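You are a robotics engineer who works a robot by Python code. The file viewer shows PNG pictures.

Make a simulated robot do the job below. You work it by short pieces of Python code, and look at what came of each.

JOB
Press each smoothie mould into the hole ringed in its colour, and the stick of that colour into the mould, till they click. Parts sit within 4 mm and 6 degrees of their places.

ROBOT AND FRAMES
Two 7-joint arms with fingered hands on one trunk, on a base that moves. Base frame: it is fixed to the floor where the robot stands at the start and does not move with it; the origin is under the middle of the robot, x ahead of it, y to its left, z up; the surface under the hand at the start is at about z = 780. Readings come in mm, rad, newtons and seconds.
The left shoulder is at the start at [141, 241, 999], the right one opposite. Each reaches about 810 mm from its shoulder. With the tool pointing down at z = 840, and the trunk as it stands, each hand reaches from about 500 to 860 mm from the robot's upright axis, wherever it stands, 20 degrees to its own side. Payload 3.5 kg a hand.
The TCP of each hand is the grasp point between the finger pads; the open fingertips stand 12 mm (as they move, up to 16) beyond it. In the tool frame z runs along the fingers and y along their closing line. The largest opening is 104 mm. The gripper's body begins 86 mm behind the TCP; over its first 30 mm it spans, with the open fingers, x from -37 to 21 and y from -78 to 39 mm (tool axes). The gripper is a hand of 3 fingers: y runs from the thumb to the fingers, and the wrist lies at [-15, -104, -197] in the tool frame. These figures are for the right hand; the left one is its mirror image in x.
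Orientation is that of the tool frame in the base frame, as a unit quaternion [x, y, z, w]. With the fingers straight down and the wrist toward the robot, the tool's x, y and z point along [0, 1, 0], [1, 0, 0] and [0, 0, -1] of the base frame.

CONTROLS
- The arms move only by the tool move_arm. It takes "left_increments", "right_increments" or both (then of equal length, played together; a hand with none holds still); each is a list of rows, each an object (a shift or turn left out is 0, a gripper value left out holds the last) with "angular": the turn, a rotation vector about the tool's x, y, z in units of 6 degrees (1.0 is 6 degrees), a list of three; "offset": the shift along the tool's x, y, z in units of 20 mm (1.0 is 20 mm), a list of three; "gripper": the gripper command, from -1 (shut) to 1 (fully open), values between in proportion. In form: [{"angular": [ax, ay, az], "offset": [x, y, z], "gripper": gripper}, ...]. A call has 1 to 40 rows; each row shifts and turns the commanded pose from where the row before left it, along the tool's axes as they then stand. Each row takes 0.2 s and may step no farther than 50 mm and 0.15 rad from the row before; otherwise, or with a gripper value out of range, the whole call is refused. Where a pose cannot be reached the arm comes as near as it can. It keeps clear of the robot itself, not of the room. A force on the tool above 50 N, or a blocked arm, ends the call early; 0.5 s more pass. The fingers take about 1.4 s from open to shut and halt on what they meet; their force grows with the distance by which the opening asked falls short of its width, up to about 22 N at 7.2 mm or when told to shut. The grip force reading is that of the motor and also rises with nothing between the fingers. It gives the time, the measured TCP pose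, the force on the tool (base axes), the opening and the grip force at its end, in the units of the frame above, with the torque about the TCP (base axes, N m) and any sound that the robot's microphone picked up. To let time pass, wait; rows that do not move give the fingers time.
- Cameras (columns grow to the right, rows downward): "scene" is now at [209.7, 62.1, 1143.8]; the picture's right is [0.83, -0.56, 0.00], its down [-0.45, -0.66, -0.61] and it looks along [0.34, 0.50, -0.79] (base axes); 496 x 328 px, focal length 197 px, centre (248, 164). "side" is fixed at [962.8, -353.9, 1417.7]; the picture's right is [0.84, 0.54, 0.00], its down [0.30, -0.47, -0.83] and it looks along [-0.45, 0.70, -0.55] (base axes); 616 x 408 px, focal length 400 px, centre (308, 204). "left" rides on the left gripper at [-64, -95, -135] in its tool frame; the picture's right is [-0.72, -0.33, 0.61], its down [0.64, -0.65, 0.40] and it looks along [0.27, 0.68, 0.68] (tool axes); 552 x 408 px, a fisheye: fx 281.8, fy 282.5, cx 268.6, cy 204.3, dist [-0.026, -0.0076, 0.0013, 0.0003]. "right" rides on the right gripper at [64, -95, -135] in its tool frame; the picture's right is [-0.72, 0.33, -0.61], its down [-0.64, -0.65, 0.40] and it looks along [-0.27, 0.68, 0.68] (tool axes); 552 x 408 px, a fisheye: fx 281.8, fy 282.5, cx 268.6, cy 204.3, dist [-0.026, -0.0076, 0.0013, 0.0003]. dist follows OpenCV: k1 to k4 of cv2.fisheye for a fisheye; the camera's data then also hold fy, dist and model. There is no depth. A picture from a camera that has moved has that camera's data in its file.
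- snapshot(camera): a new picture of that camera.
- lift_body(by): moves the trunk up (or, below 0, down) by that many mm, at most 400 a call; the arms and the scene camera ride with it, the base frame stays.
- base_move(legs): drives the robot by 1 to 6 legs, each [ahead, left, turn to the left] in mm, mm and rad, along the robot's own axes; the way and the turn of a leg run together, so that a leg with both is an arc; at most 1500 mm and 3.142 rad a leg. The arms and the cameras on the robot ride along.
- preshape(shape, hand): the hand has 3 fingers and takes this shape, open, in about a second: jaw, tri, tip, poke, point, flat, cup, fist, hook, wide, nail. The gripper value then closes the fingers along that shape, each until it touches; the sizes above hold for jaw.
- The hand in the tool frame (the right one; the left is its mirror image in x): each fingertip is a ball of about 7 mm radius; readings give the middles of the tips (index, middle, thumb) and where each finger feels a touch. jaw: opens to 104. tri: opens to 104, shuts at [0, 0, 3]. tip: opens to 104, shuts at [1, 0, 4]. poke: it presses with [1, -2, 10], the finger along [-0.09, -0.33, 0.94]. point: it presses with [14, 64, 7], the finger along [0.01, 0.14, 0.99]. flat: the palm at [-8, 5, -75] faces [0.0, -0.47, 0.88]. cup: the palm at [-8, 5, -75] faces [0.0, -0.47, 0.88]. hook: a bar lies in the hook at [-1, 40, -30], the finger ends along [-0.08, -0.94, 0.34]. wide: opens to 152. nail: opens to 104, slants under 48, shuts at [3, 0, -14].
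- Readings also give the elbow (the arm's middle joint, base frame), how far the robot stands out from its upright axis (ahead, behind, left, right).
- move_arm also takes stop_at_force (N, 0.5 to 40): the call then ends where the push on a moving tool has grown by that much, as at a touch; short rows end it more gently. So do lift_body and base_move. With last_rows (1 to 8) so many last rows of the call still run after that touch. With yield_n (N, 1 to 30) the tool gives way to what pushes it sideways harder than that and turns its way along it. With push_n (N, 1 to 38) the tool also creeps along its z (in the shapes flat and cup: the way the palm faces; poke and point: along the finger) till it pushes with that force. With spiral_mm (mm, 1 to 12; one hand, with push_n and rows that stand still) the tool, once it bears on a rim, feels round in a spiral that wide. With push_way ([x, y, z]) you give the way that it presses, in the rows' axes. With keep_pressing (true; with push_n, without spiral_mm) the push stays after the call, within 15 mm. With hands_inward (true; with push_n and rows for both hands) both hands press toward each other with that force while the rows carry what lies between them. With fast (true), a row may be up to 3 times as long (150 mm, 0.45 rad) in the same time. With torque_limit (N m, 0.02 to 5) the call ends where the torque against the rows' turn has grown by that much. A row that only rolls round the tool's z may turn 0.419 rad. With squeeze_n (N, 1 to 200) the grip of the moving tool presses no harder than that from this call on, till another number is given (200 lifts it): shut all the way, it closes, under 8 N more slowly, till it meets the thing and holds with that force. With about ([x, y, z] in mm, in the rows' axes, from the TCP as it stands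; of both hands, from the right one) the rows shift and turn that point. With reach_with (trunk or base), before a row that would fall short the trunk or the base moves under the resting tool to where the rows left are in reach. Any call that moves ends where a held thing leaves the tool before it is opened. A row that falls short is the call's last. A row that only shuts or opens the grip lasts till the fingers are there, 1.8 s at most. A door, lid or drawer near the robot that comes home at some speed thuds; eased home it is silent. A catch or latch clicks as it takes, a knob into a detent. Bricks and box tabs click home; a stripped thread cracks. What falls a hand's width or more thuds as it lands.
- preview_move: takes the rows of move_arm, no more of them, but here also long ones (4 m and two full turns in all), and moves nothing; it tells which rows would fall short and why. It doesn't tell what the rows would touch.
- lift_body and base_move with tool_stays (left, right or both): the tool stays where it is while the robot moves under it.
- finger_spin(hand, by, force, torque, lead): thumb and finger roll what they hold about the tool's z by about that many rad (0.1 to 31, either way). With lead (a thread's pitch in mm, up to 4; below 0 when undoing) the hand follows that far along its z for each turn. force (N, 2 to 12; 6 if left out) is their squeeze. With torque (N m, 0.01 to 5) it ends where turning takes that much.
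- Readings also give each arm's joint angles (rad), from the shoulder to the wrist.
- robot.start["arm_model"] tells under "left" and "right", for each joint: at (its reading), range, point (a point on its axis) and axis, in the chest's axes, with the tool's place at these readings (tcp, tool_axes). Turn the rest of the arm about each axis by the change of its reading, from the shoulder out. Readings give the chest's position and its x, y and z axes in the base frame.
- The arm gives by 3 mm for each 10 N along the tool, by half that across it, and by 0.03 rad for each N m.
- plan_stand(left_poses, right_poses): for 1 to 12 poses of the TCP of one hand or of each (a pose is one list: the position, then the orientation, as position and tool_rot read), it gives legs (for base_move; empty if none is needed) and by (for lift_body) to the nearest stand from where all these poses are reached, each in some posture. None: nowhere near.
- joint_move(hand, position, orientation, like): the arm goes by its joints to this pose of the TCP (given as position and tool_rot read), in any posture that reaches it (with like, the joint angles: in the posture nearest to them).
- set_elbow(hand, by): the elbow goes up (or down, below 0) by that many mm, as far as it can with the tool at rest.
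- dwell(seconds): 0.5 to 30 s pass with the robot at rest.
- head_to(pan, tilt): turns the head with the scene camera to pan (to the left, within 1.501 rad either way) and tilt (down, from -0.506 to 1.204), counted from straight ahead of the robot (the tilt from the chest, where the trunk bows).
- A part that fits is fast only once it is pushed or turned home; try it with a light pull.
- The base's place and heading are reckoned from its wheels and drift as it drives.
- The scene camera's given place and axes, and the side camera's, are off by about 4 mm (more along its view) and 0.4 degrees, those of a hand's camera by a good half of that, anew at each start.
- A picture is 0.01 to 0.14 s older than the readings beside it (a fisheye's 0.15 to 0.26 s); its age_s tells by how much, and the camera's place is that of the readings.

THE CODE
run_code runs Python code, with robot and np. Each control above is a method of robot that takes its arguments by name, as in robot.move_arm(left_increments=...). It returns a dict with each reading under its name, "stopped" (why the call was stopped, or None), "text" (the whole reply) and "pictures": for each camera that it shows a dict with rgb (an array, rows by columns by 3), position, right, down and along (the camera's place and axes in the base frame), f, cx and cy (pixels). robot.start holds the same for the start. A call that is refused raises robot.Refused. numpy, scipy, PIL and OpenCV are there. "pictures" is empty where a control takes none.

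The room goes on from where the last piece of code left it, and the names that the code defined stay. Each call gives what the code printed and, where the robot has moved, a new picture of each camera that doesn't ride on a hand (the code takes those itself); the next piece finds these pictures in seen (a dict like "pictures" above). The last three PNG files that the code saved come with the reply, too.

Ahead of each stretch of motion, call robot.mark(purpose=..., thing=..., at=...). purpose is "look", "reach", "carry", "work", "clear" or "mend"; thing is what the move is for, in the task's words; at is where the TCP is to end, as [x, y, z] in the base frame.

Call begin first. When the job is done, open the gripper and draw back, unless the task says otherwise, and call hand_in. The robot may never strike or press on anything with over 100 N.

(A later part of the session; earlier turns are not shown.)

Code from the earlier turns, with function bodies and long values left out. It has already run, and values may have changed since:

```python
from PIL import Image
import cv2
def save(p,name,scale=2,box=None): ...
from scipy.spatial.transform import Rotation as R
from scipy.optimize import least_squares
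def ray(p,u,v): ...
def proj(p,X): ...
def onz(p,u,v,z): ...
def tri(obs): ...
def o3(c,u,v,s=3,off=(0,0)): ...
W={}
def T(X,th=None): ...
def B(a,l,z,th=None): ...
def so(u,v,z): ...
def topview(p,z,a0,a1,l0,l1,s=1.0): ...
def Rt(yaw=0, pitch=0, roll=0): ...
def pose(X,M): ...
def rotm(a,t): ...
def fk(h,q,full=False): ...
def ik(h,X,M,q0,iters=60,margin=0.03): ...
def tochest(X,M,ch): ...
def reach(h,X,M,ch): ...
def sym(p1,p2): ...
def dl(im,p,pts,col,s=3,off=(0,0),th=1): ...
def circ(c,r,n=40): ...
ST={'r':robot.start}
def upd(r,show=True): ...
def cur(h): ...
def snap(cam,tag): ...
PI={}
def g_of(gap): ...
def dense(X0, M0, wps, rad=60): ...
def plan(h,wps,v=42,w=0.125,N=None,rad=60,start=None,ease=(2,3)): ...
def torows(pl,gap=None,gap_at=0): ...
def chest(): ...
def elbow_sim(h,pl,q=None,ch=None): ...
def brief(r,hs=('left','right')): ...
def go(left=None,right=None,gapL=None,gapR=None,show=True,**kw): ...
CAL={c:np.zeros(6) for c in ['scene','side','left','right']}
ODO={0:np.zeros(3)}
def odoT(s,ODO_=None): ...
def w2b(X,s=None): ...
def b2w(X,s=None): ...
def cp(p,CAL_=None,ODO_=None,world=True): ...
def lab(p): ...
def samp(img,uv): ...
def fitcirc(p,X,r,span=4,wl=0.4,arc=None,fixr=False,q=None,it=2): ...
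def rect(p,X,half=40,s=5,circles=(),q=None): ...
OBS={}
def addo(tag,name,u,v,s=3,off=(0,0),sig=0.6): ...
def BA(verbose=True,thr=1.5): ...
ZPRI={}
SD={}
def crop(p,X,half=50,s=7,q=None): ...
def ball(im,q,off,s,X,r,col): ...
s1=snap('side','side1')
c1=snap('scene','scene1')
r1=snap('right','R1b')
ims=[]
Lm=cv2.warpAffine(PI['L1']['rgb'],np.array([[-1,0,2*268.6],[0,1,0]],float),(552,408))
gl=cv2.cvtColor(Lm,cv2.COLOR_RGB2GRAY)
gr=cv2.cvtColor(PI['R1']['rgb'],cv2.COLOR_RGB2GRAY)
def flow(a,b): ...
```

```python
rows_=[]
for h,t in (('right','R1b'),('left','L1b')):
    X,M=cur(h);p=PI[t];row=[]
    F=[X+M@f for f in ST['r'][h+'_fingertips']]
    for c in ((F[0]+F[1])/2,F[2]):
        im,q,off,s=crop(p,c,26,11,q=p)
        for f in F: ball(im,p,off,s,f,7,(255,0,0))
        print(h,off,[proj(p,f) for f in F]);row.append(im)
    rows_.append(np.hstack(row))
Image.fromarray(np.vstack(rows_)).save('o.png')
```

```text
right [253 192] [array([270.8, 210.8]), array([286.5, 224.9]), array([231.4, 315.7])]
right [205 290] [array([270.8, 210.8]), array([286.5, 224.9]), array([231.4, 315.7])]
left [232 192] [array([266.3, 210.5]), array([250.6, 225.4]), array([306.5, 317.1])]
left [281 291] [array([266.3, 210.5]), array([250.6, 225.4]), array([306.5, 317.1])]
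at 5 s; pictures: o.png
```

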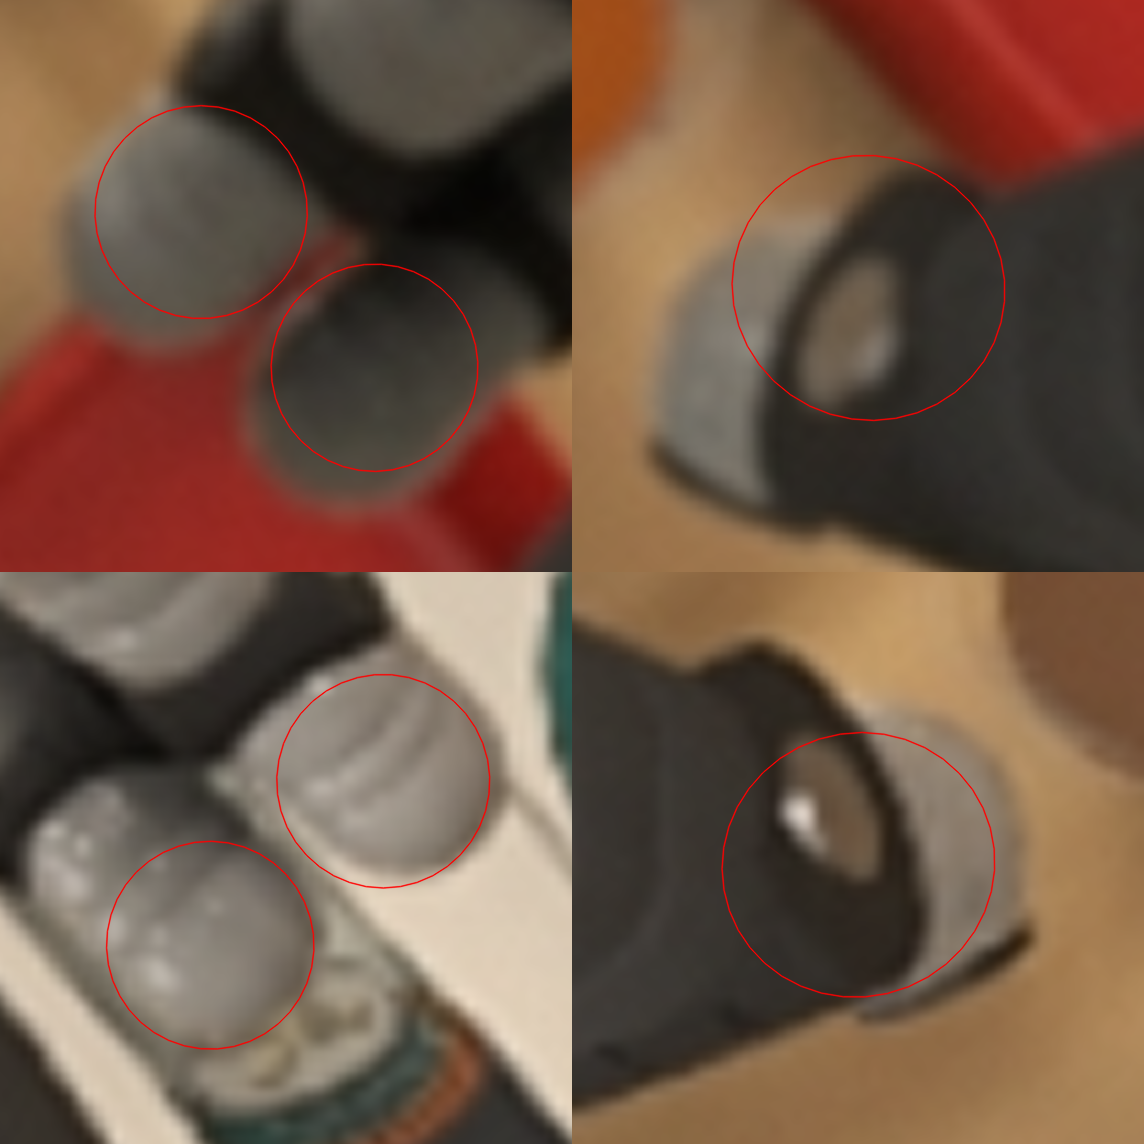

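```python
FT=[]
for h,t,obs in (('right','R1b',[(267.8,214.3,1),(284.4,228.6,1),(225.5,322.4,1.5)]),('left','L1b',[(268.0,209.5,1),(250.3,224.8,1),(308.4,315.4,1.5)])):
    X,M=cur(h)
    for f,o in zip(ST['r'][h+'_fingertips'],obs):
        p={k:v for k,v in PI[t].items() if k!='jit'};FT.append((p,X+M@f,np.array(o[:2]),o[2]))
JS=[.8,.8,.8,.12,.12,.12]
def BA(verbose=True,thr=1.5):
    names=sorted({n for t,n in OBS});names=[n for n in names if sum(1 for t,m in OBS if m==n)>=2 or n in ZPRI]
    for n in names:
        if n not in W:
            ob=[(cp(PI[t]),*OBS[(t,m)][:2]) for t,m in OBS if m==n]
            W[n]=tri(ob)[0] if len(ob)>1 else onz(*ob[0],ZPRI[n][0])
    tags=sorted({t for t,n in OBS if n in names});cams=list(CAL);stands=[s for s in ODO if s!=0]
    idx={n:i for i,n in enumerate(names)}
    by={t:np.array([(idx[n],*OBS[(tt,n)]) for tt,n in OBS if tt==t and n in idx]) for t in tags}
    jt=[t for t in tags if PI[t]['cam']!='side']
    x0=np.r_[np.concatenate([CAL[c] for c in cams]),np.concatenate([ODO[s] for s in stands]+[[]]),np.concatenate([PI[t].get('jit',np.zeros(6)) for t in jt]),np.concatenate([W[n] for n in names])]
    n1=24;n2=n1+3*len(stands);n3=n2+6*len(jt)
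    sg=np.r_[[3,3,5,.35,.35,.35]*2,[2,2,3,.3,.3,.3]*2,[30,30,2]*len(stands),JS*len(jt)]
    def un(x):
        C={c:x[6*i:6*i+6] for i,c in enumerate(cams)};O={0:np.zeros(3)};O.update({s:x[n1+3*i:n1+3*i+3] for i,s in enumerate(stands)})
        J={t:x[n2+6*i:n2+6*i+6] for i,t in enumerate(jt)}
        return C,O,J,x[n3:].reshape(-1,3)
    zp=[(idx[n],*ZPRI[n]) for n in ZPRI if n in idx]
    def res(x,det=False):
        C,O,J,L=un(x);out=[];D={}
        for t in tags:
            p=dict(PI[t])
            if t in J:p['jit']=J[t]
            o=by[t];e=proj(cp(p,C,O),L[o[:,0].astype(int)])-o[:,1:3];D[t]=e;out.append((e/o[:,3:4]).ravel())
        ft=[(proj(cp(p,C,O,False),X)-o)/s for p,X,o,s in FT]
        if det:return D,ft
        return np.concatenate(out+ft+[x[:n3]/sg,[(L[i,2]-z)/s for i,z,s in zp]])
    f=least_squares(res,x0,loss='soft_l1',f_scale=2,x_scale='jac',max_nfev=20)
    C,O,J,L=un(f.x)
    for c in C:CAL[c]=C[c].copy()
    for s in O:ODO[s]=O[s].copy()
    for t in J:PI[t]['jit']=J[t].copy()
    for n in names:W[n]=L[idx[n]].copy()
    cov=np.linalg.inv(f.jac.T@f.jac);sd=np.sqrt(np.diag(cov));SD.update({n:sd[n3+3*idx[n]:n3+3*idx[n]+3] for n in names})
    D,ft=res(f.x,True)
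    if verbose:
        for i,c in enumerate(cams):print(c,np.round(CAL[c],2).tolist(),'sd',np.round(sd[6*i:6*i+6],2).tolist())
        for s in stands:print('odo',s,np.round(ODO[s],2).tolist())
        print('rms',{t:round(float(np.sqrt((D[t]**2).mean())),2) for t in tags},'ft',np.round(ft,1).tolist())
        print('jit',{t:np.round(J[t],2).tolist() for t in J})
        for t in tags:
            for o,e in zip(by[t],D[t]):
                if np.hypot(*e)>thr:print('  big',t,names[int(o[0])],e)
# smoothie surface centres (whole disc, also the part seen through the wall)
for t,n in (('R1','orange_top'),('L1','brown_top'),('L1','yellow_top')):
    p=PI[t];c,r_,e,k=fitcirc(p,W[n],17.5,2.5);print(t,n,c,r_,e,k)
BA()
for n in ['orange_top','brown_top','h_orange','h_brown','strainer','stand_corner','purple_top','yellow_top']:print(n,W[n],SD[n])
```

```text
R1 orange_top [421.3  22.  859. ] 17.703333015664654 0.2579857930207068 72
L1 brown_top [374.1 570.7 853.7] 19.044172174789143 0.2301098777452509 72
L1 yellow_top [786.1 495.9 853.4] 18.655289930205388 0.25605586915840295 72
scene [-3.24, 2.05, 2.25, -0.17, -0.31, -0.04] sd [1.7, 1.77, 1.76, 0.2, 0.19, 0.17]
side [-1.4, -0.86, 1.21, -0.13, -0.16, -0.07] sd [2.4, 2.36, 3.2, 0.14, 0.14, 0.19]
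left [-0.23, -0.06, 1.26, -0.32, -0.12, 0.07] sd [0.73, 0.81, 1.43, 0.18, 0.18, 0.14]
right [1.96, -2.83, 4.9, -0.22, 0.19, 0.24] sd [0.69, 0.86, 1.5, 0.18, 0.16, 0.15]
rms {'L1': 0.31, 'R1': 0.38, 'left0': 0.37, 'right0': 0.21, 'scene0': 0.35, 'side0': 0.31} ft [[-0.6, -0.4], [-1.0, -0.4], [0.8, 0.1], [-0.8, -0.4], [1.1, -0.7], [-0.4, 0.7]]
jit {'L1': [0.1, 0.22, 0.11, -0.0, -0.04, 0.09], 'R1': [1.06, -0.13, 0.63, 0.07, -0.06, -0.25], 'left0': [-0.38, 0.11, -0.46, 0.06, 0.1, -0.02], 'right0': [-0.29, -0.25, -0.17, -0.07, 0.08, 0.05], 'scene0': [-0.21, 0.05, -0.13, -0.0, 0.03, 0.02]}
  big left0 hold_nl [-1.3 -1.2]
orange_top [422.8  27.  857.3] [1.4 1.  1.9]
brown_top [375.5 574.8 853.6] [1.4 1.9 3. ]
h_orange [806.6 218.6 828.5] [2.  1.2 1.9]
h_brown [763.7 130.8 828.3] [1.8 1.2 1.9]
strainer [305.9 331.9 782.1] [1.3 1.3 2.1]
stand_corner [455.2 538.1 782.8] [1.6 1.5 2.5]
purple_top [799.6  42.9 853.8] [2.1 1.5 2.1]
yellow_top [786.1 499.4 852.9] [2.4 1.7 2.2]
at 5 s; pictures: none, as the robot has not moved
```

```python
def tcp_for(h,C,M,z):
    ox=-1.3 if h=='right' else 1.3
    X=np.array([C[0],C[1],z])-M[:,0]*ox;return X
MR,ML=Rt(45),Rt(20)
plR=plan('right',[(tcp_for('right',[422.0,26.5],MR,853),MR)],v=28)
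plL=plan('left',[(tcp_for('left',[375.2,574.2],ML,853),ML)],N=len(plR['X']))
r=go(plL,plR)
a=snap('right','R2');b=snap('left','L2')
def mould_overlay(p,C,zb=780,H=85,half=75,s=5,ax=(0,0,1),q=None,rt=20.3,rb=15):
    ax=np.array(ax,float);C=np.array([C[0],C[1],zb],float)
    im,q,off,s=crop(p,C+ax*H*0.72,half,s,q)
    dl(im,q,circ(C+ax*H,rt),(255,255,0),s,off);dl(im,q,circ(C,rb),(255,255,0),s,off);dl(im,q,circ(C+ax*(H-10),18.3),(0,255,255),s,off)
    return im
Image.fromarray(np.hstack([mould_overlay(a,W['orange_top']),mould_overlay(b,W['brown_top'])])).save('o.png')
```

```text
t 6.9 stopped: None
left [375.6, 571.9, 851.2] yaw 20.4 z-axis [0.0, 0.0, -1.0] F [0.3, 0.1, -0.5] gap 68.7 grip 0.0 elbow [-1.4, 518.1, 1064.7] q [-0.756, 1.082, 0.855, 1.934, 1.011, -0.949, 0.417]
right [420.6, 26.3, 854.7] yaw 45.2 z-axis [0.0, -0.004, -1.0] F [0.2, 0.5, 0.4] gap 69.0 grip 0.1 elbow [365.4, -334.5, 1093.0] q [1.553, 0.408, -1.737, 2.07, 0.737, -1.089, 1.082]
   left joints allow a turn about the tool's z of : [2.793, -3.142]
   right joints allow a turn about the tool's z of : [2.094, -3.491]
at 7 s; pictures: scene, side, o.png
```

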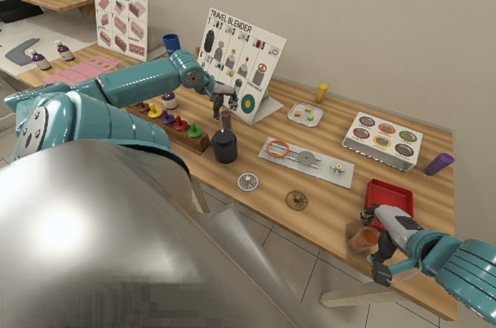

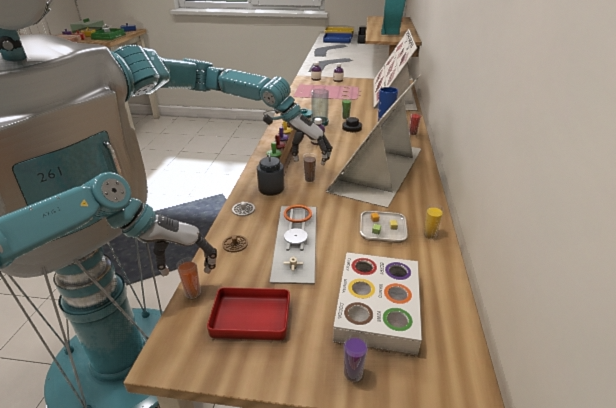

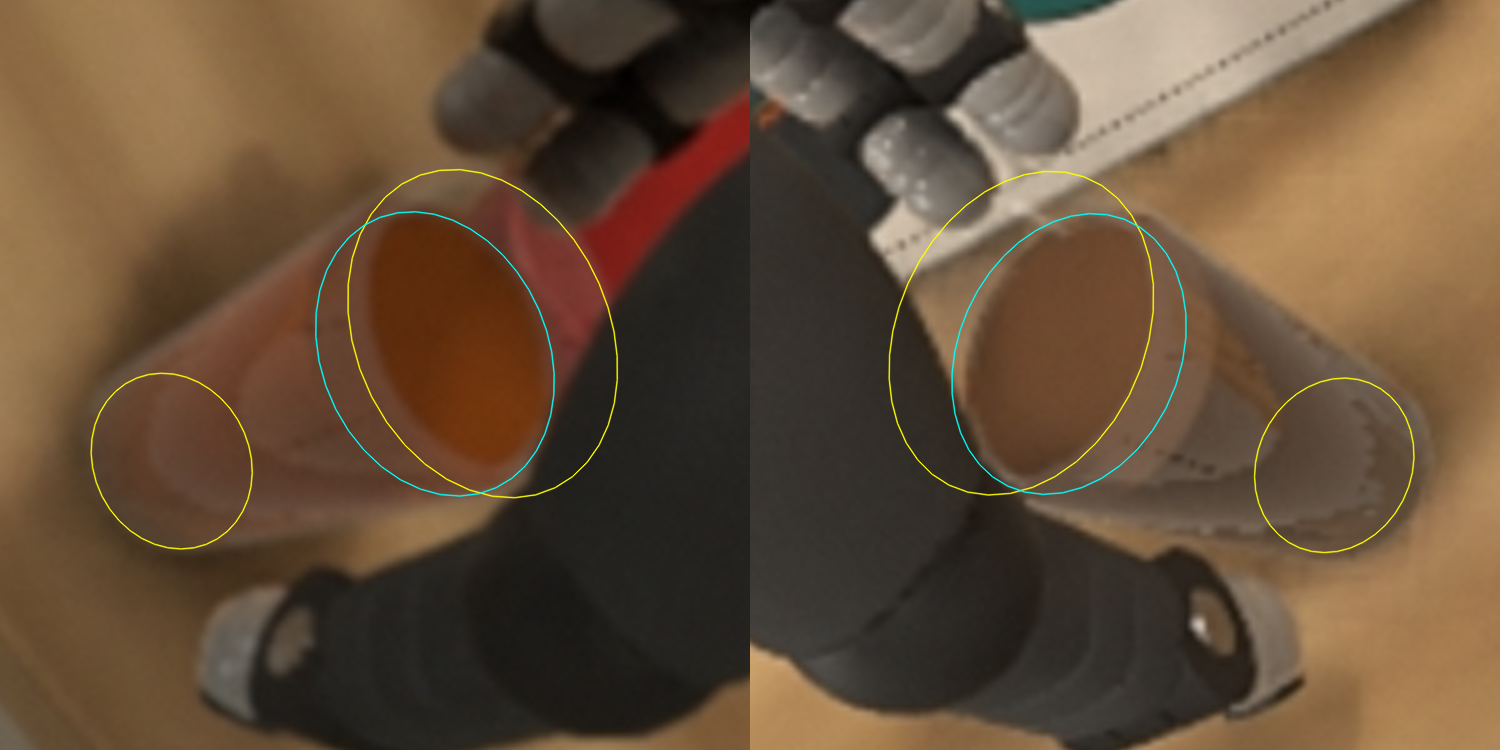

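```python
robot.mark(purpose='reach',thing='orange mould and brown mould',at=[422,27,854])
r=robot.move_arm(left_increments=[dict(offset=[0.02,0.03,0],gripper=g_of(48)),dict(gripper=-1)],right_increments=[dict(offset=[0,0.08,0.05],gripper=g_of(48)),dict(gripper=-1)])
ST['r']=r;brief(r);print(r['left_fingertips'],r['right_fingertips'])
a=snap('right','R3');b=snap('left','L3')
Image.fromarray(np.hstack([mould_overlay(a,W['orange_top'],rb=17,rt=19.7),mould_overlay(b,W['brown_top'],rb=17,rt=19.7)])).save('o.png')
```

```text
t 9.2 stopped: None
left [375.9, 572.3, 852.5] yaw 20.4 z-axis [0.0, 0.0, -1.0] F [-0.8, -1.1, 0.1] gap 29.3 grip 17.5 elbow [-1.4, 518.1, 1064.7] q [-0.756, 1.084, 0.853, 1.927, 1.016, -0.946, 0.414]
right [421.6, 26.1, 852.4] yaw 44.8 z-axis [0.001, -0.003, -1.0] F [0.4, -0.3, -0.4] gap 30.1 grip 17.8 elbow [363.9, -333.6, 1090.9] q [1.552, 0.403, -1.737, 2.059, 0.737, -1.084, 1.079]
   left_touch : [[-4.0, 17.0, 4.3], [9.5, 16.0, 3.5], [0.1, -21.3, 4.1]]
   right_touch : [[4.7, 16.5, 4.0], [-8.6, 15.7, 4.2], [-1.1, -20.4, 2.9]]
   left joints allow a turn about the tool's z of : [2.793, -3.142]
   right joints allow a turn about the tool's z of : [2.094, -3.491]
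[[-5.7, 21.3, 4.4], [11.0, 20.1, 3.7], [-0.3, -26.1, 2.4]] [[6.7, 20.9, 4.1], [-11.7, 21.3, 4.2], [-0.2, -26.2, 3.8]]
at 9 s; pictures: scene, side, o.png
```

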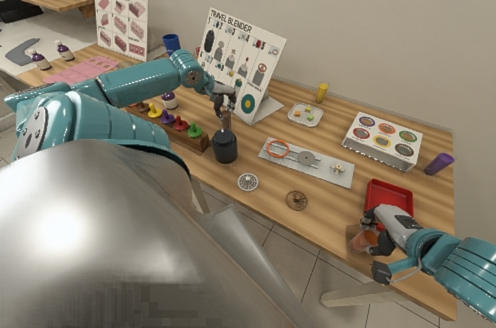

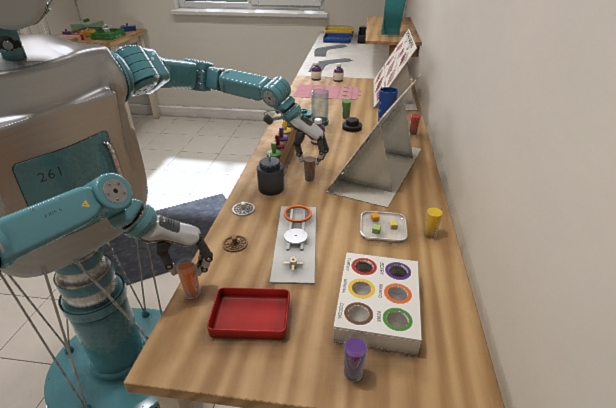

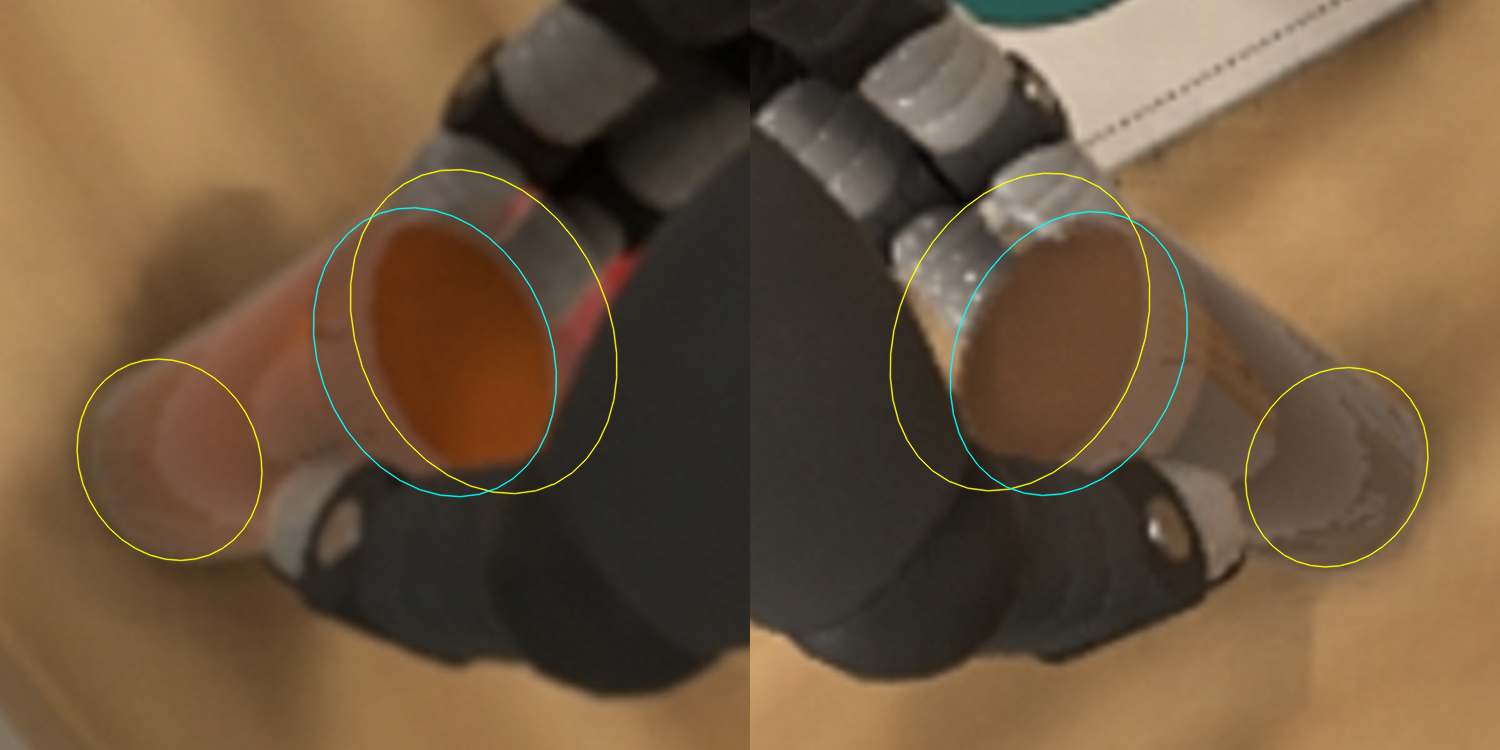

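```python
CHL=(np.array([64.2,0,1156.]),np.array(ST['r']['chest axes']).T)
def ch_at(a,l,psi):
    Rz=rotm([0,0,1],np.radians(25+psi));return B(a,l,0)+Rz@CHL[0],Rz@CHL[1]
def ikw(h,X,M,ch,seed=None):
    s=np.array([0.9,0.7,-1.0,1.3,0.7,-1.0,0.5]) if seed is None else seed
    if h=='left' and seed is None: s=s*[1,1,-1,1,-1,1,-1]*[1,1,1,1,-1,-1,-1]
    q,e=ik(h,*tochest(X,M,ch),s,60)
    return q,e,T(ch[0]+ch[1]@fk(h,q,True)[2][3])
for stand in [(175,-40,-15),(175,0,-20)]:
    ch=ch_at(*stand);print(stand)
    for h,n,X,yaw in [('left','h_green',W['h_green']+[0,0,25],-45),('left','h_green+',W['h_green']+[0,0,150],-45),('left','h_brown',W['h_brown']+[0,0,25],-45),('left','h_purple',W['h_purple']+[0,0,150],-45),('left','yellow',W['yellow_top'],-15),
                      ('right','h_orange',W['h_orange']+[0,0,25],15),('right','h_purple',W['h_purple']+[0,0,25],20),('right','h_purple+',W['h_purple']+[0,0,130],20),('right','h_red',W['h_red']+[0,0,25],20),('right','purple',W['purple_top'],15),
                      ('left','s_green',B(462,400,870),0),('left','s_green',B(462,400,870),-30),('left','s_green',B(462,400,870),30),('left','s_purple',B(462,522,870),0),('left','s_purple',B(462,522,870),30),('left','s_orange',B(462,706,870),0),('left','s_orange',B(462,706,870),40),('left','s_orange+',B(462,706,990),40)]:
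        q,e,el=ikw(h,X,Rt(25+yaw),ch);print('  ',h,n,yaw,round(e,1),np.round(q,2).tolist(),el)
```

```text
(175, -40, -15)
   left h_green -45 32.0 [1.59, -0.34, 2.51, 0.06, 0.77, 0.86, 2.83] [ 570.2   15.6 1086.7]
   left h_green+ -45 38.8 [1.84, -0.37, 2.54, 0.06, 0.72, 1.11, 2.97] [ 572.6    6.  1156.7]
   left h_brown -45 77.2 [1.61, -0.37, 2.54, 0.06, 0.4, 1.02, 2.87] [ 565.5    6.8 1090.6]
   left h_purple -45 33.5 [2.25, -0.37, 2.54, 1.2, 1.46, 0.98, 1.85] [ 546.9   11.8 1272.2]
   left yellow -15 45.5 [1.6, 0.23, 2.54, 0.06, 0.88, 0.93, 2.75] [ 614.1  179.6 1087.9]
   right h_orange 15 0.0 [1.33, -0.11, -1.08, 0.84, 0.71, -1.04, 0.33] [ 476.6 -310.4 1045.1]
   right h_purple 20 0.1 [1.39, -0.33, -1.07, 0.53, 0.75, -0.93, 0.21] [ 481.1 -243.9 1070.4]
   right h_purple+ 20 0.1 [1.54, -0.29, -1.0, 0.68, 0.8, -1.16, 0.25] [ 492.  -259.4 1112.1]
   right h_red 20 0.0 [1.22, -0.08, -1.14, 1.21, 0.59, -1.2, 0.52] [ 462.1 -313.9 1013.2]
   right purple 15 0.0 [1.16, 0.46, -1.01, 1.49, 0.83, -1.15, 0.32] [ 399.  -466.4 1011.2]
   left s_green 0 0.0 [1.69, 0.56, 1.95, 2.41, 2.12, 1.97, 0.42] [ 597.7  285.2 1128.4]
   left s_green -30 0.0 [1.73, 0.61, 1.89, 2.21, 1.79, 1.97, 0.03] [ 592.2  299.6 1141.2]
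   left s_green 30 21.5 [-1.12, 0.3, 1.19, 2.48, 0.94, -1.03, 0.52] [  89.7  349.4 1065.6]
   left s_purple 0 0.1 [1.84, 0.85, 1.84, 1.93, 2.0, 1.76, 0.59] [ 553.5  361.4 1162.7]
   left s_purple 30 0.0 [-1.12, 0.39, 1.31, 2.15, 1.11, -0.96, 0.26] [ 107.   372.2 1071.9]
   left s_orange 0 0.0 [2.28, 1.44, 1.67, 0.78, 1.67, 1.43, 1.13] [ 407.   460.3 1155.7]
   left s_orange 40 0.1 [-1.1, 0.75, 1.36, 1.34, 1.41, -0.87, -0.08] [ 191.2  438.  1088.2]
   left s_orange+ 40 0.0 [-1.12, 0.79, 1.75, 1.38, 1.34, -1.25, -0.07] [ 200.2  445.6 1105.2]
(175, 0, -20)
   left h_green -45 31.8 [1.69, -0.37, 2.54, 0.3, 0.84, 0.77, 2.77] [ 572.1   11.1 1114.5]
   left h_green+ -45 36.5 [1.92, -0.37, 2.54, 0.28, 0.83, 1.03, 2.84] [ 573.2   10.7 1180.4]
   left h_brown -45 78.3 [1.61, -0.37, 2.54, 0.06, 0.58, 1.0, 2.97] [ 568.    12.6 1090.1]
   left h_purple -45 31.7 [2.28, -0.37, 2.54, 1.27, 1.48, 0.93, 1.86] [ 546.9   20.3 1279.2]
   left yellow -15 57.2 [1.6, 0.26, 2.54, 0.06, 0.84, 0.96, 2.82] [ 632.2  190.3 1088.9]
   right h_orange 15 0.0 [1.37, -0.2, -1.06, 0.64, 0.8, -0.96, 0.16] [ 460.  -269.4 1060.9]
   right h_purple 20 4.7 [1.53, -0.37, -1.57, 0.4, 1.35, -0.76, 0.12] [ 466.8 -217.2 1095.9]
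   right h_purple+ 20 0.2 [1.63, -0.37, -1.1, 0.48, 1.0, -1.06, 0.1] [ 472.2 -222.3 1133.8]
   right h_red 20 0.0 [1.24, -0.11, -1.14, 1.15, 0.66, -1.15, 0.41] [ 441.1 -290.5 1019. ]
   right purple 15 0.0 [1.21, 0.39, -1.02, 1.33, 0.91, -1.1, 0.16] [ 381.7 -427.7 1019.5]
   left s_green 0 5.4 [1.72, 0.7, 1.98, 2.48, 2.05, 1.98, 0.28] [ 610.2  325.3 1136.2]
   left s_green -30 0.2 [1.73, 0.7, 1.92, 2.32, 1.76, 1.98, -0.09] [ 610.5  325.2 1139.5]
   left s_green 30 40.8 [-1.12, 0.12, 1.21, 2.48, 1.06, -1.0, 0.37] [  91.7  351.6 1061.9]
   left s_purple 0 0.0 [1.82, 0.92, 1.84, 2.05, 1.99, 1.83, 0.5] [ 574.4  384.4 1156.7]
   left s_purple 30 0.2 [-1.11, 0.2, 1.33, 2.26, 1.08, -0.99, 0.26] [ 106.4  373.6 1063.5]
   left s_orange 0 0.0 [2.17, 1.42, 1.62, 1.05, 1.83, 1.55, 0.97] [ 455.8  475.6 1158.9]
   left s_orange 40 0.0 [-1.09, 0.55, 1.42, 1.51, 1.32, -0.93, -0.03] [ 181.5  445.8 1074.3]
   left s_orange+ 40 0.0 [-1.09, 0.61, 1.8, 1.54, 1.3, -1.32, -0.02] [ 195.1  457.7 1088.5]
at 9 s; pictures: none, as the robot has not moved
```

```python
def bz(t,u,v,z,s=3): return T(onz(cp(PI[t]),(u+.5)/s-.5,(v+.5)/s-.5,z))
print('leg R',bz('scene0',955,935,0),bz('scene0',965,905,0),bz('R1',385,1072,0),bz('R1',405,1052,0))
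print('leg L',bz('R1',97,570,0),bz('R1',118,560,0),bz('scene0',600,680,0))
def ikw(h,X,M,ch,seed=None):
    s=np.array([0.9,0.7,-1.0,1.3,0.7,-1.0,0.5]) if seed is None else seed
    if h=='left' and seed is None: s=s*[1,1,-1,1,-1,1,-1]
    q,e=ik(h,*tochest(X,M,ch),s,60)
    return q,e,T(ch[0]+ch[1]@fk(h,q,True)[2][3])
stand=(180,-75,-9);ch=ch_at(*stand)
for h,n,X,yaw in [('left','h_green',W['h_green']+[0,0,25],-40),('left','h_green+',W['h_green']+[0,0,150],-40),('left','h_brown',W['h_brown']+[0,0,25],-45),('left','h_purple',W['h_purple']+[0,0,150],-30),('left','yellow',W['yellow_top'],-10),
                      ('right','h_orange',W['h_orange']+[0,0,25],20),('right','h_purple',W['h_purple']+[0,0,25],25),('right','h_purple+',W['h_purple']+[0,0,130],25),('right','h_red',W['h_red']+[0,0,25],25),('right','purple',W['purple_top'],15)]:
        q,e,el=ikw(h,X,Rt(25+yaw),ch);print('  ',h,n,yaw,round(e,1),np.round(q,2).tolist(),el)
q0=ikw('left',W['h_brown']+[0,0,160],Rt(-15),ch)[0]
for l,yaw in ((400,0),(400,-20),(400,20),(706,20),(706,45)):
    pl=plan('left',[(B(520,200,1000),Rt(25+yaw/2-10)),(B(462,l,980),Rt(25+yaw)),(B(462,l,865),None)],start=(W['h_brown']+[0,0,160],Rt(-15)))
    o=elbow_sim('left',pl,q0,ch);print(l,yaw,'err',round(max(x[2] for x in o),1),'min elbow z',round(min(x[0][2] for x in o)),T(o[-1][0]),np.round(o[-1][1],2).tolist())
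save(c1,'o.png',2)
```

```text
leg R [ 384.9 -299.7    0. ] [ 429.9 -300.7    0. ] [ 381.8 -305.8    0. ] [ 420.6 -302.1    0. ]
leg L [388.7 429.8   0. ] [423.7 429.3   0. ] [414.7 427.2   0. ]
   left h_green -40 0.0 [1.03, -0.37, -0.14, 0.99, -0.01, -1.26, -0.21] [509.6   1.7 990.5]
   left h_green+ -40 0.0 [1.24, -0.37, -0.16, 1.06, 0.06, -1.53, -0.13] [ 538.    -3.2 1042.6]
   left h_brown -45 0.1 [0.78, -0.36, -0.26, 1.41, 0.01, -1.46, -0.25] [461.7   8.  938.6]
   left h_purple -30 0.1 [1.09, -0.36, 0.14, 1.45, -0.17, -1.73, -0.35] [ 525.    10.7 1003.7]
   left yellow -10 0.0 [1.16, -0.15, 0.67, 1.03, -0.33, -1.24, -0.51] [ 556.5   81.6 1005.4]
   right h_orange 20 0.1 [1.28, 0.03, -1.07, 1.04, 0.7, -1.1, 0.38] [ 501.2 -352.1 1030.4]
   right h_purple 25 0.1 [1.34, -0.17, -1.09, 0.79, 0.73, -1.02, 0.29] [ 507.9 -292.1 1048.9]
   right h_purple+ 25 0.2 [1.49, -0.16, -1.01, 0.89, 0.79, -1.23, 0.31] [ 521.5 -299.8 1094.9]
   right h_red 25 0.0 [1.2, 0.0, -1.13, 1.32, 0.59, -1.23, 0.54] [ 490.  -342.1 1006.2]
   right purple 15 0.0 [1.1, 0.57, -0.99, 1.67, 0.76, -1.21, 0.48] [ 422.1 -502.5 1005.1]
400 0 err 54.2 min elbow z 893 [194.  263.7 893. ] [-0.29, 0.23, 1.36, 2.32, 1.09, -1.75, -0.48]
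400 -20 err 44.3 min elbow z 903 [202.5 290.8 903.2] [-0.3, 0.33, 1.35, 2.17, 1.27, -1.84, -0.76]
400 20 err 121.0 min elbow z 898 [ 552.5  290.5 1244.3] [2.17, 0.54, 1.98, 2.44, -0.94, -1.44, -2.65]
706 20 err 115.9 min elbow z 898 [ 402.5  433.5 1178.3] [2.3, 1.28, 1.85, 0.92, -1.53, -1.13, -1.82]
706 45 err 104.6 min elbow z 898 [ 476.3  396.2 1150.5] [1.8, 1.02, 1.9, 1.23, -1.04, -1.12, -1.55]
at 9 s; pictures: o.png
```

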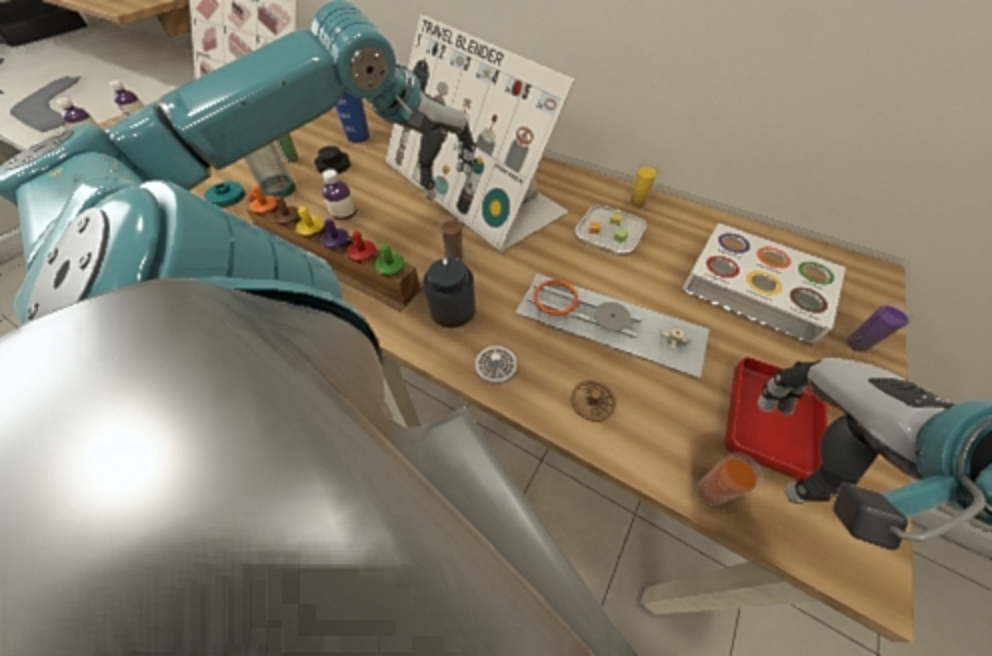

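```python
XR,_=cur('right');XL,_=cur('left')
plL=plan('left',[(XL+[0,0,125],Rt(20),70),([500,250,975],Rt(-25))],v=38)
plR=plan('right',[(XR+[0,0,115],Rt(45),70),([500,-120,965],Rt(25))],N=len(plL['X']))
for h,pl in (('right',plR),('left',plL)):
    o=elbow_sim(h,pl);print(h,len(o),o[-1][0],np.round(o[-1][1],2).tolist(),max(x[2] for x in o),min(x[0][2] for x in o))
pv=robot.preview_move(left_increments=torows(plL),right_increments=torows(plR))['text'];print(pv)
if pv.startswith('every row'):
    robot.mark(purpose='carry',thing='orange mould and brown mould',at=[500,-120,965])
    r=go(plL,plR);print(r['left_fingertips'],r['right_fingertips'])
    a=snap('right','R4');b=snap('left','L4')
    ims=[]
    for h,p in (('right',a),('left',b)):
        X,M=cur(h);C=X+M@[-1.2 if h=='right' else 1.2,-1.5,72.5]
        ims.append(mould_overlay(p,C,C[2],rb=17,rt=19.7))
    Image.fromarray(np.hstack(ims)).save('o.png')
```

```text
right 15 [ 310.4 -438.7 1161.1] [1.78, 0.81, -1.58, 2.11, 1.08, -1.17, 0.97] 0.12696678116919946 1096.8635974317888
left 15 [ 216.9  503.6 1217.2] [-0.85, 2.01, 0.99, 2.11, 1.36, -0.83, 0.63] 0.195340544431698 1066.1127522857569
every row is in reach
left fingertips at the last pose, as now bent (base frame): [[516.0, 236.0, 971.0], [522.0, 252.0, 971.0], [476.0, 262.0, 972.0]]
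right fingertips at the last pose, as now bent (base frame): [[517.0, -103.0, 961.0], [525.0, -120.0, 961.0], [477.0, -129.0, 962.0]]
t 12.8 stopped: None
left [498.9, 249.8, 973.6] yaw -25.2 z-axis [0.004, 0.0, -1.0] F [0.6, 0.1, -0.8] gap 26.8 grip 22.1 elbow [216.7, 504.5, 1217.4] q [-0.876, 2.007, 0.995, 2.107, 1.337, -0.824, 0.632]
right [501.8, -118.7, 965.3] yaw 25.1 z-axis [0.002, 0.006, -1.0] F [0.1, 0.1, -0.7] gap 27.3 grip 22.2 elbow [307.8, -437.2, 1160.7] q [1.763, 0.805, -1.581, 2.1, 1.072, -1.161, 0.972]
   left_touch : [[-3.9, 14.0, 3.6], [10.8, 15.9, 4.2], [1.1, -20.7, 3.2]]
   right_touch : [[5.2, 16.0, 4.0], [-9.1, 16.0, 4.2], [-0.7, -21.6, 2.7]]
   left joints allow a turn about the tool's z of : [2.269, -1.92]
   right joints allow a turn about the tool's z of : [2.269, -3.491]
[[-4.7, 18.1, 3.8], [12.1, 19.9, 3.9], [-0.5, -25.3, 2.7]] [[5.7, 20.0, 3.5], [-11.4, 19.7, 4.3], [-0.2, -26.2, 3.8]]
at 13 s; pictures: scene, side, o.png
```

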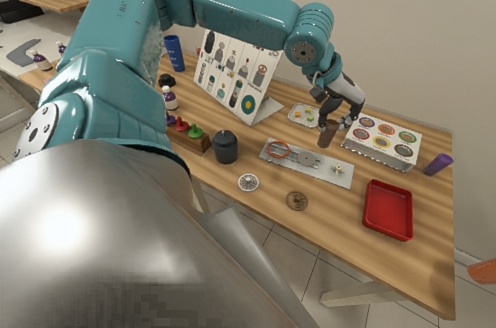

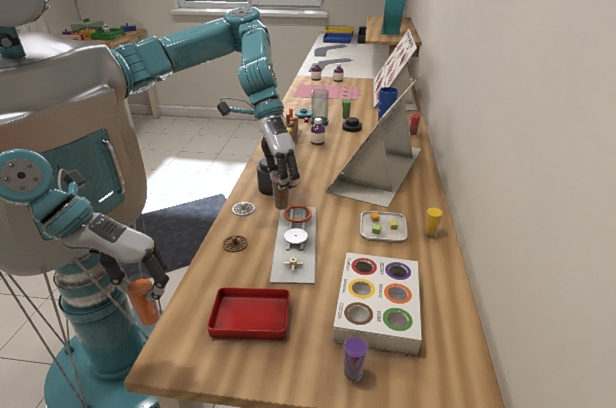

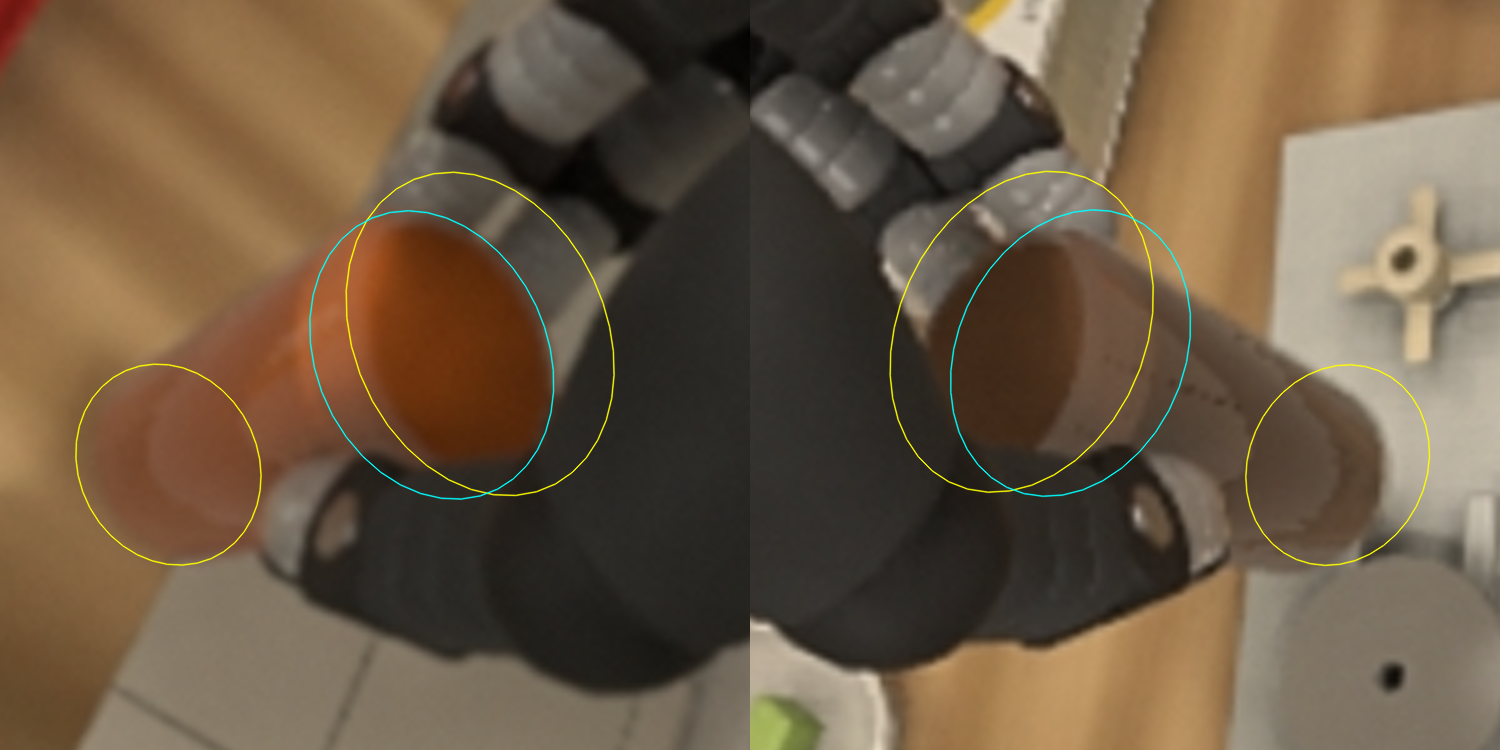

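```python
def cone(im,q,off,s,C,ax,col=(255,255,0),rt=19.7,rb=17,H=85):
    # C: bottom centre, ax: unit axis up
    ax=ax/np.linalg.norm(ax);e1=np.cross(ax,[1,0,0.]);e1/=np.linalg.norm(e1);e2=np.cross(ax,e1);t=np.linspace(0,2*np.pi,50)[:,None]
    for hh,rr,c in ((0,rb,col),(H,rt,col),(H-10,17.8,(0,255,255))):
        dl(im,q,C+ax*hh+rr*(np.cos(t)*e1+np.sin(t)*e2),c,s,off)
s4=snap('side','side4');c4=snap('scene','scene4')
X,M=cur('left');C=X+M@[1.2,-1.5,72.5];ims=[]
for p,half,s in ((s4,28,10),(c4,28,10)):
    im,q,off,s=crop(p,X+[0,0,-25],half,s);cone(im,q,off,s,C,np.array([0,0,1.]))
    for f in ST['r']['left_fingertips']: ball(im,q,off,s,X+M@f,7,(0,255,0))
    ims.append(im)
ims.append(crop(PI['L4'],X+[0,0,-20],70,4)[0])
Image.fromarray(np.hstack(ims)).save('o.png')
```

```text
at 13 s; pictures: o.png
```

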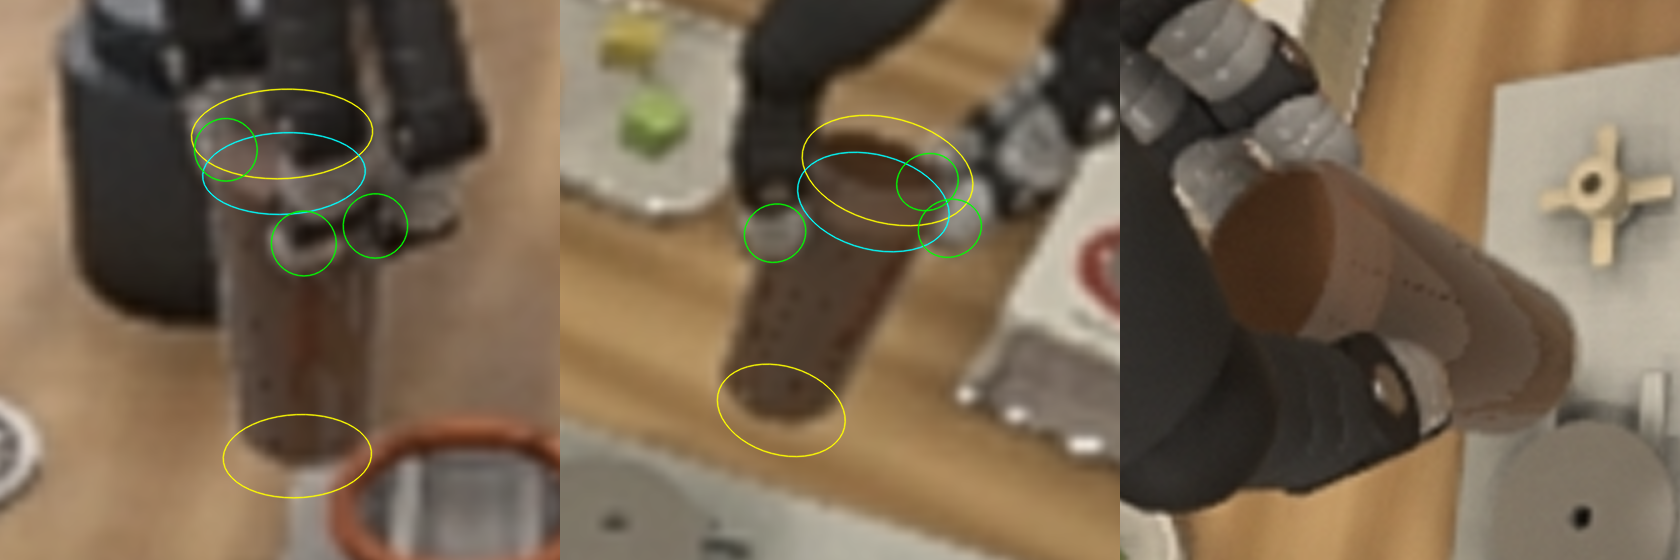

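```python
rr=robot.snapshot(camera='left');print(rr['text']);print(rr.keys())
b=snap('left','L4b')
Image.fromarray(np.hstack([crop(PI[t],X+[0,0,-20],60,6)[0] for t in ('L4','L4b')])).save('o.png')
print(robot.preview_move(left_increments=[dict(offset=[0,0,0])])['text'])
```

```text
taken
dict_keys(['stopped', 'text', 'taken', 'pictures'])
every row is in reach
left fingertips at the last pose, as now bent (base frame): [[514.0, 238.0, 971.0], [523.0, 253.0, 971.0], [477.0, 261.0, 972.0]]
at 13 s; pictures: scene, side, o.png
```

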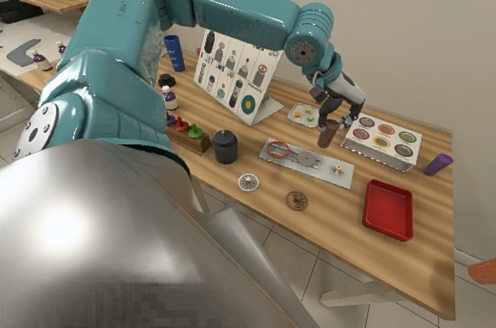

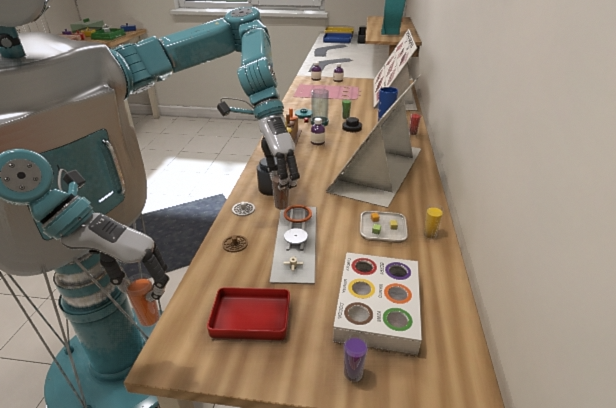

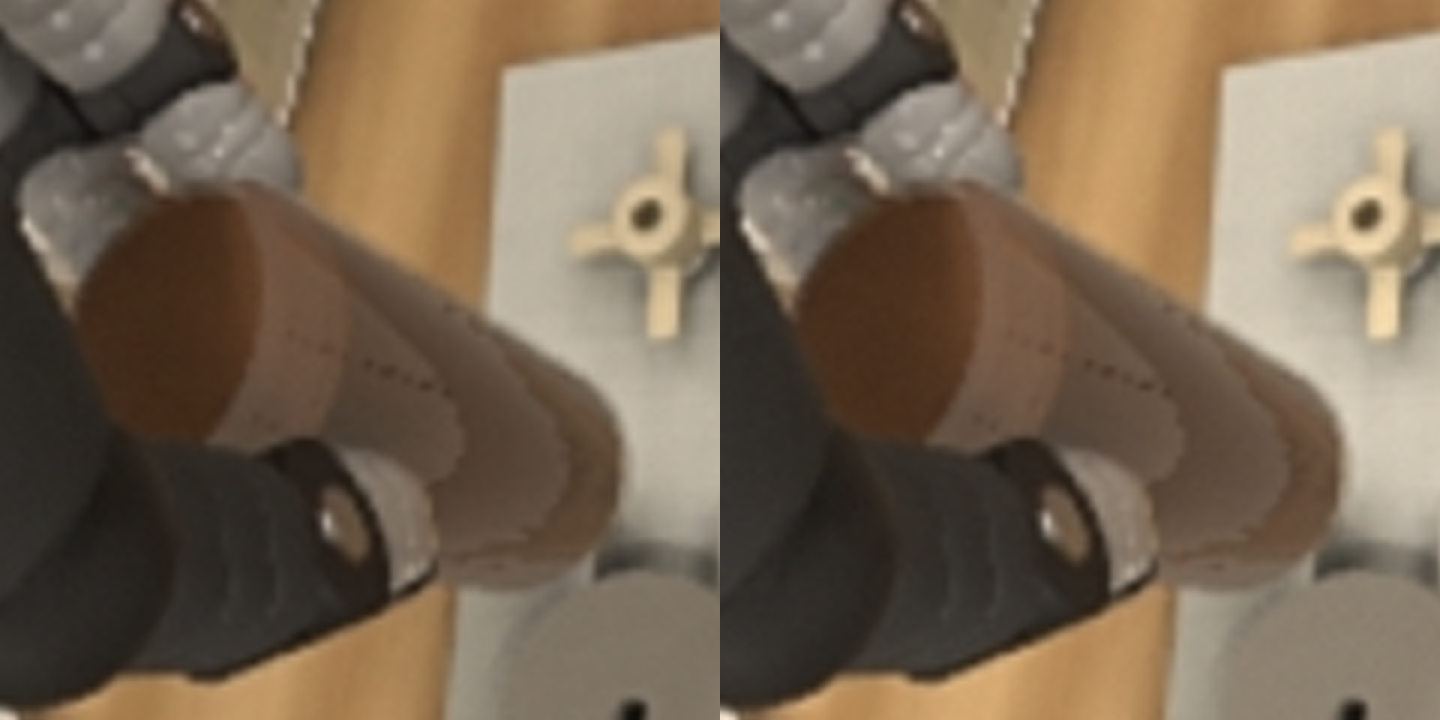

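```python
r=robot.dwell(seconds=1.0);ST['r']=r;brief(r);print(r['left_fingertips'])
b=snap('left','L4c')
Image.fromarray(np.hstack([crop(PI[t],X+[0,0,-20],60,5)[0] for t in ('L4','L4c')])).save('o.png')
```

```text
t 13.8 stopped: None
left [498.9, 250.0, 973.7] yaw -25.2 z-axis [0.005, 0.003, -1.0] F [0.7, 0.1, -0.4] gap 26.8 grip 22.1 elbow [217.0, 503.1, 1215.5] q [-0.876, 2.005, 0.995, 2.107, 1.337, -0.824, 0.632]
right [501.7, -118.6, 965.4] yaw 25.1 z-axis [0.002, 0.006, -1.0] F [0.0, 0.8, -0.4] gap 27.3 grip 21.9 elbow [307.8, -437.2, 1160.7] q [1.765, 0.805, -1.581, 2.101, 1.072, -1.161, 0.972]
   left_mean force : [-0.15, 0.1, -1.01]
   left_touch : [[-4.1, 14.2, 3.9], [11.0, 16.2, 4.1], [0.4, -21.7, 3.4]]
   right_mean force : [-0.03, 0.28, -0.48]
   right_touch : [[5.1, 16.5, 4.3], [-8.8, 16.1, 3.6], [-0.3, -20.5, 2.9]]
[[-4.7, 18.1, 3.8], [12.1, 19.9, 3.9], [-0.5, -25.3, 2.7]]
at 14 s; pictures: scene, side, o.png
```

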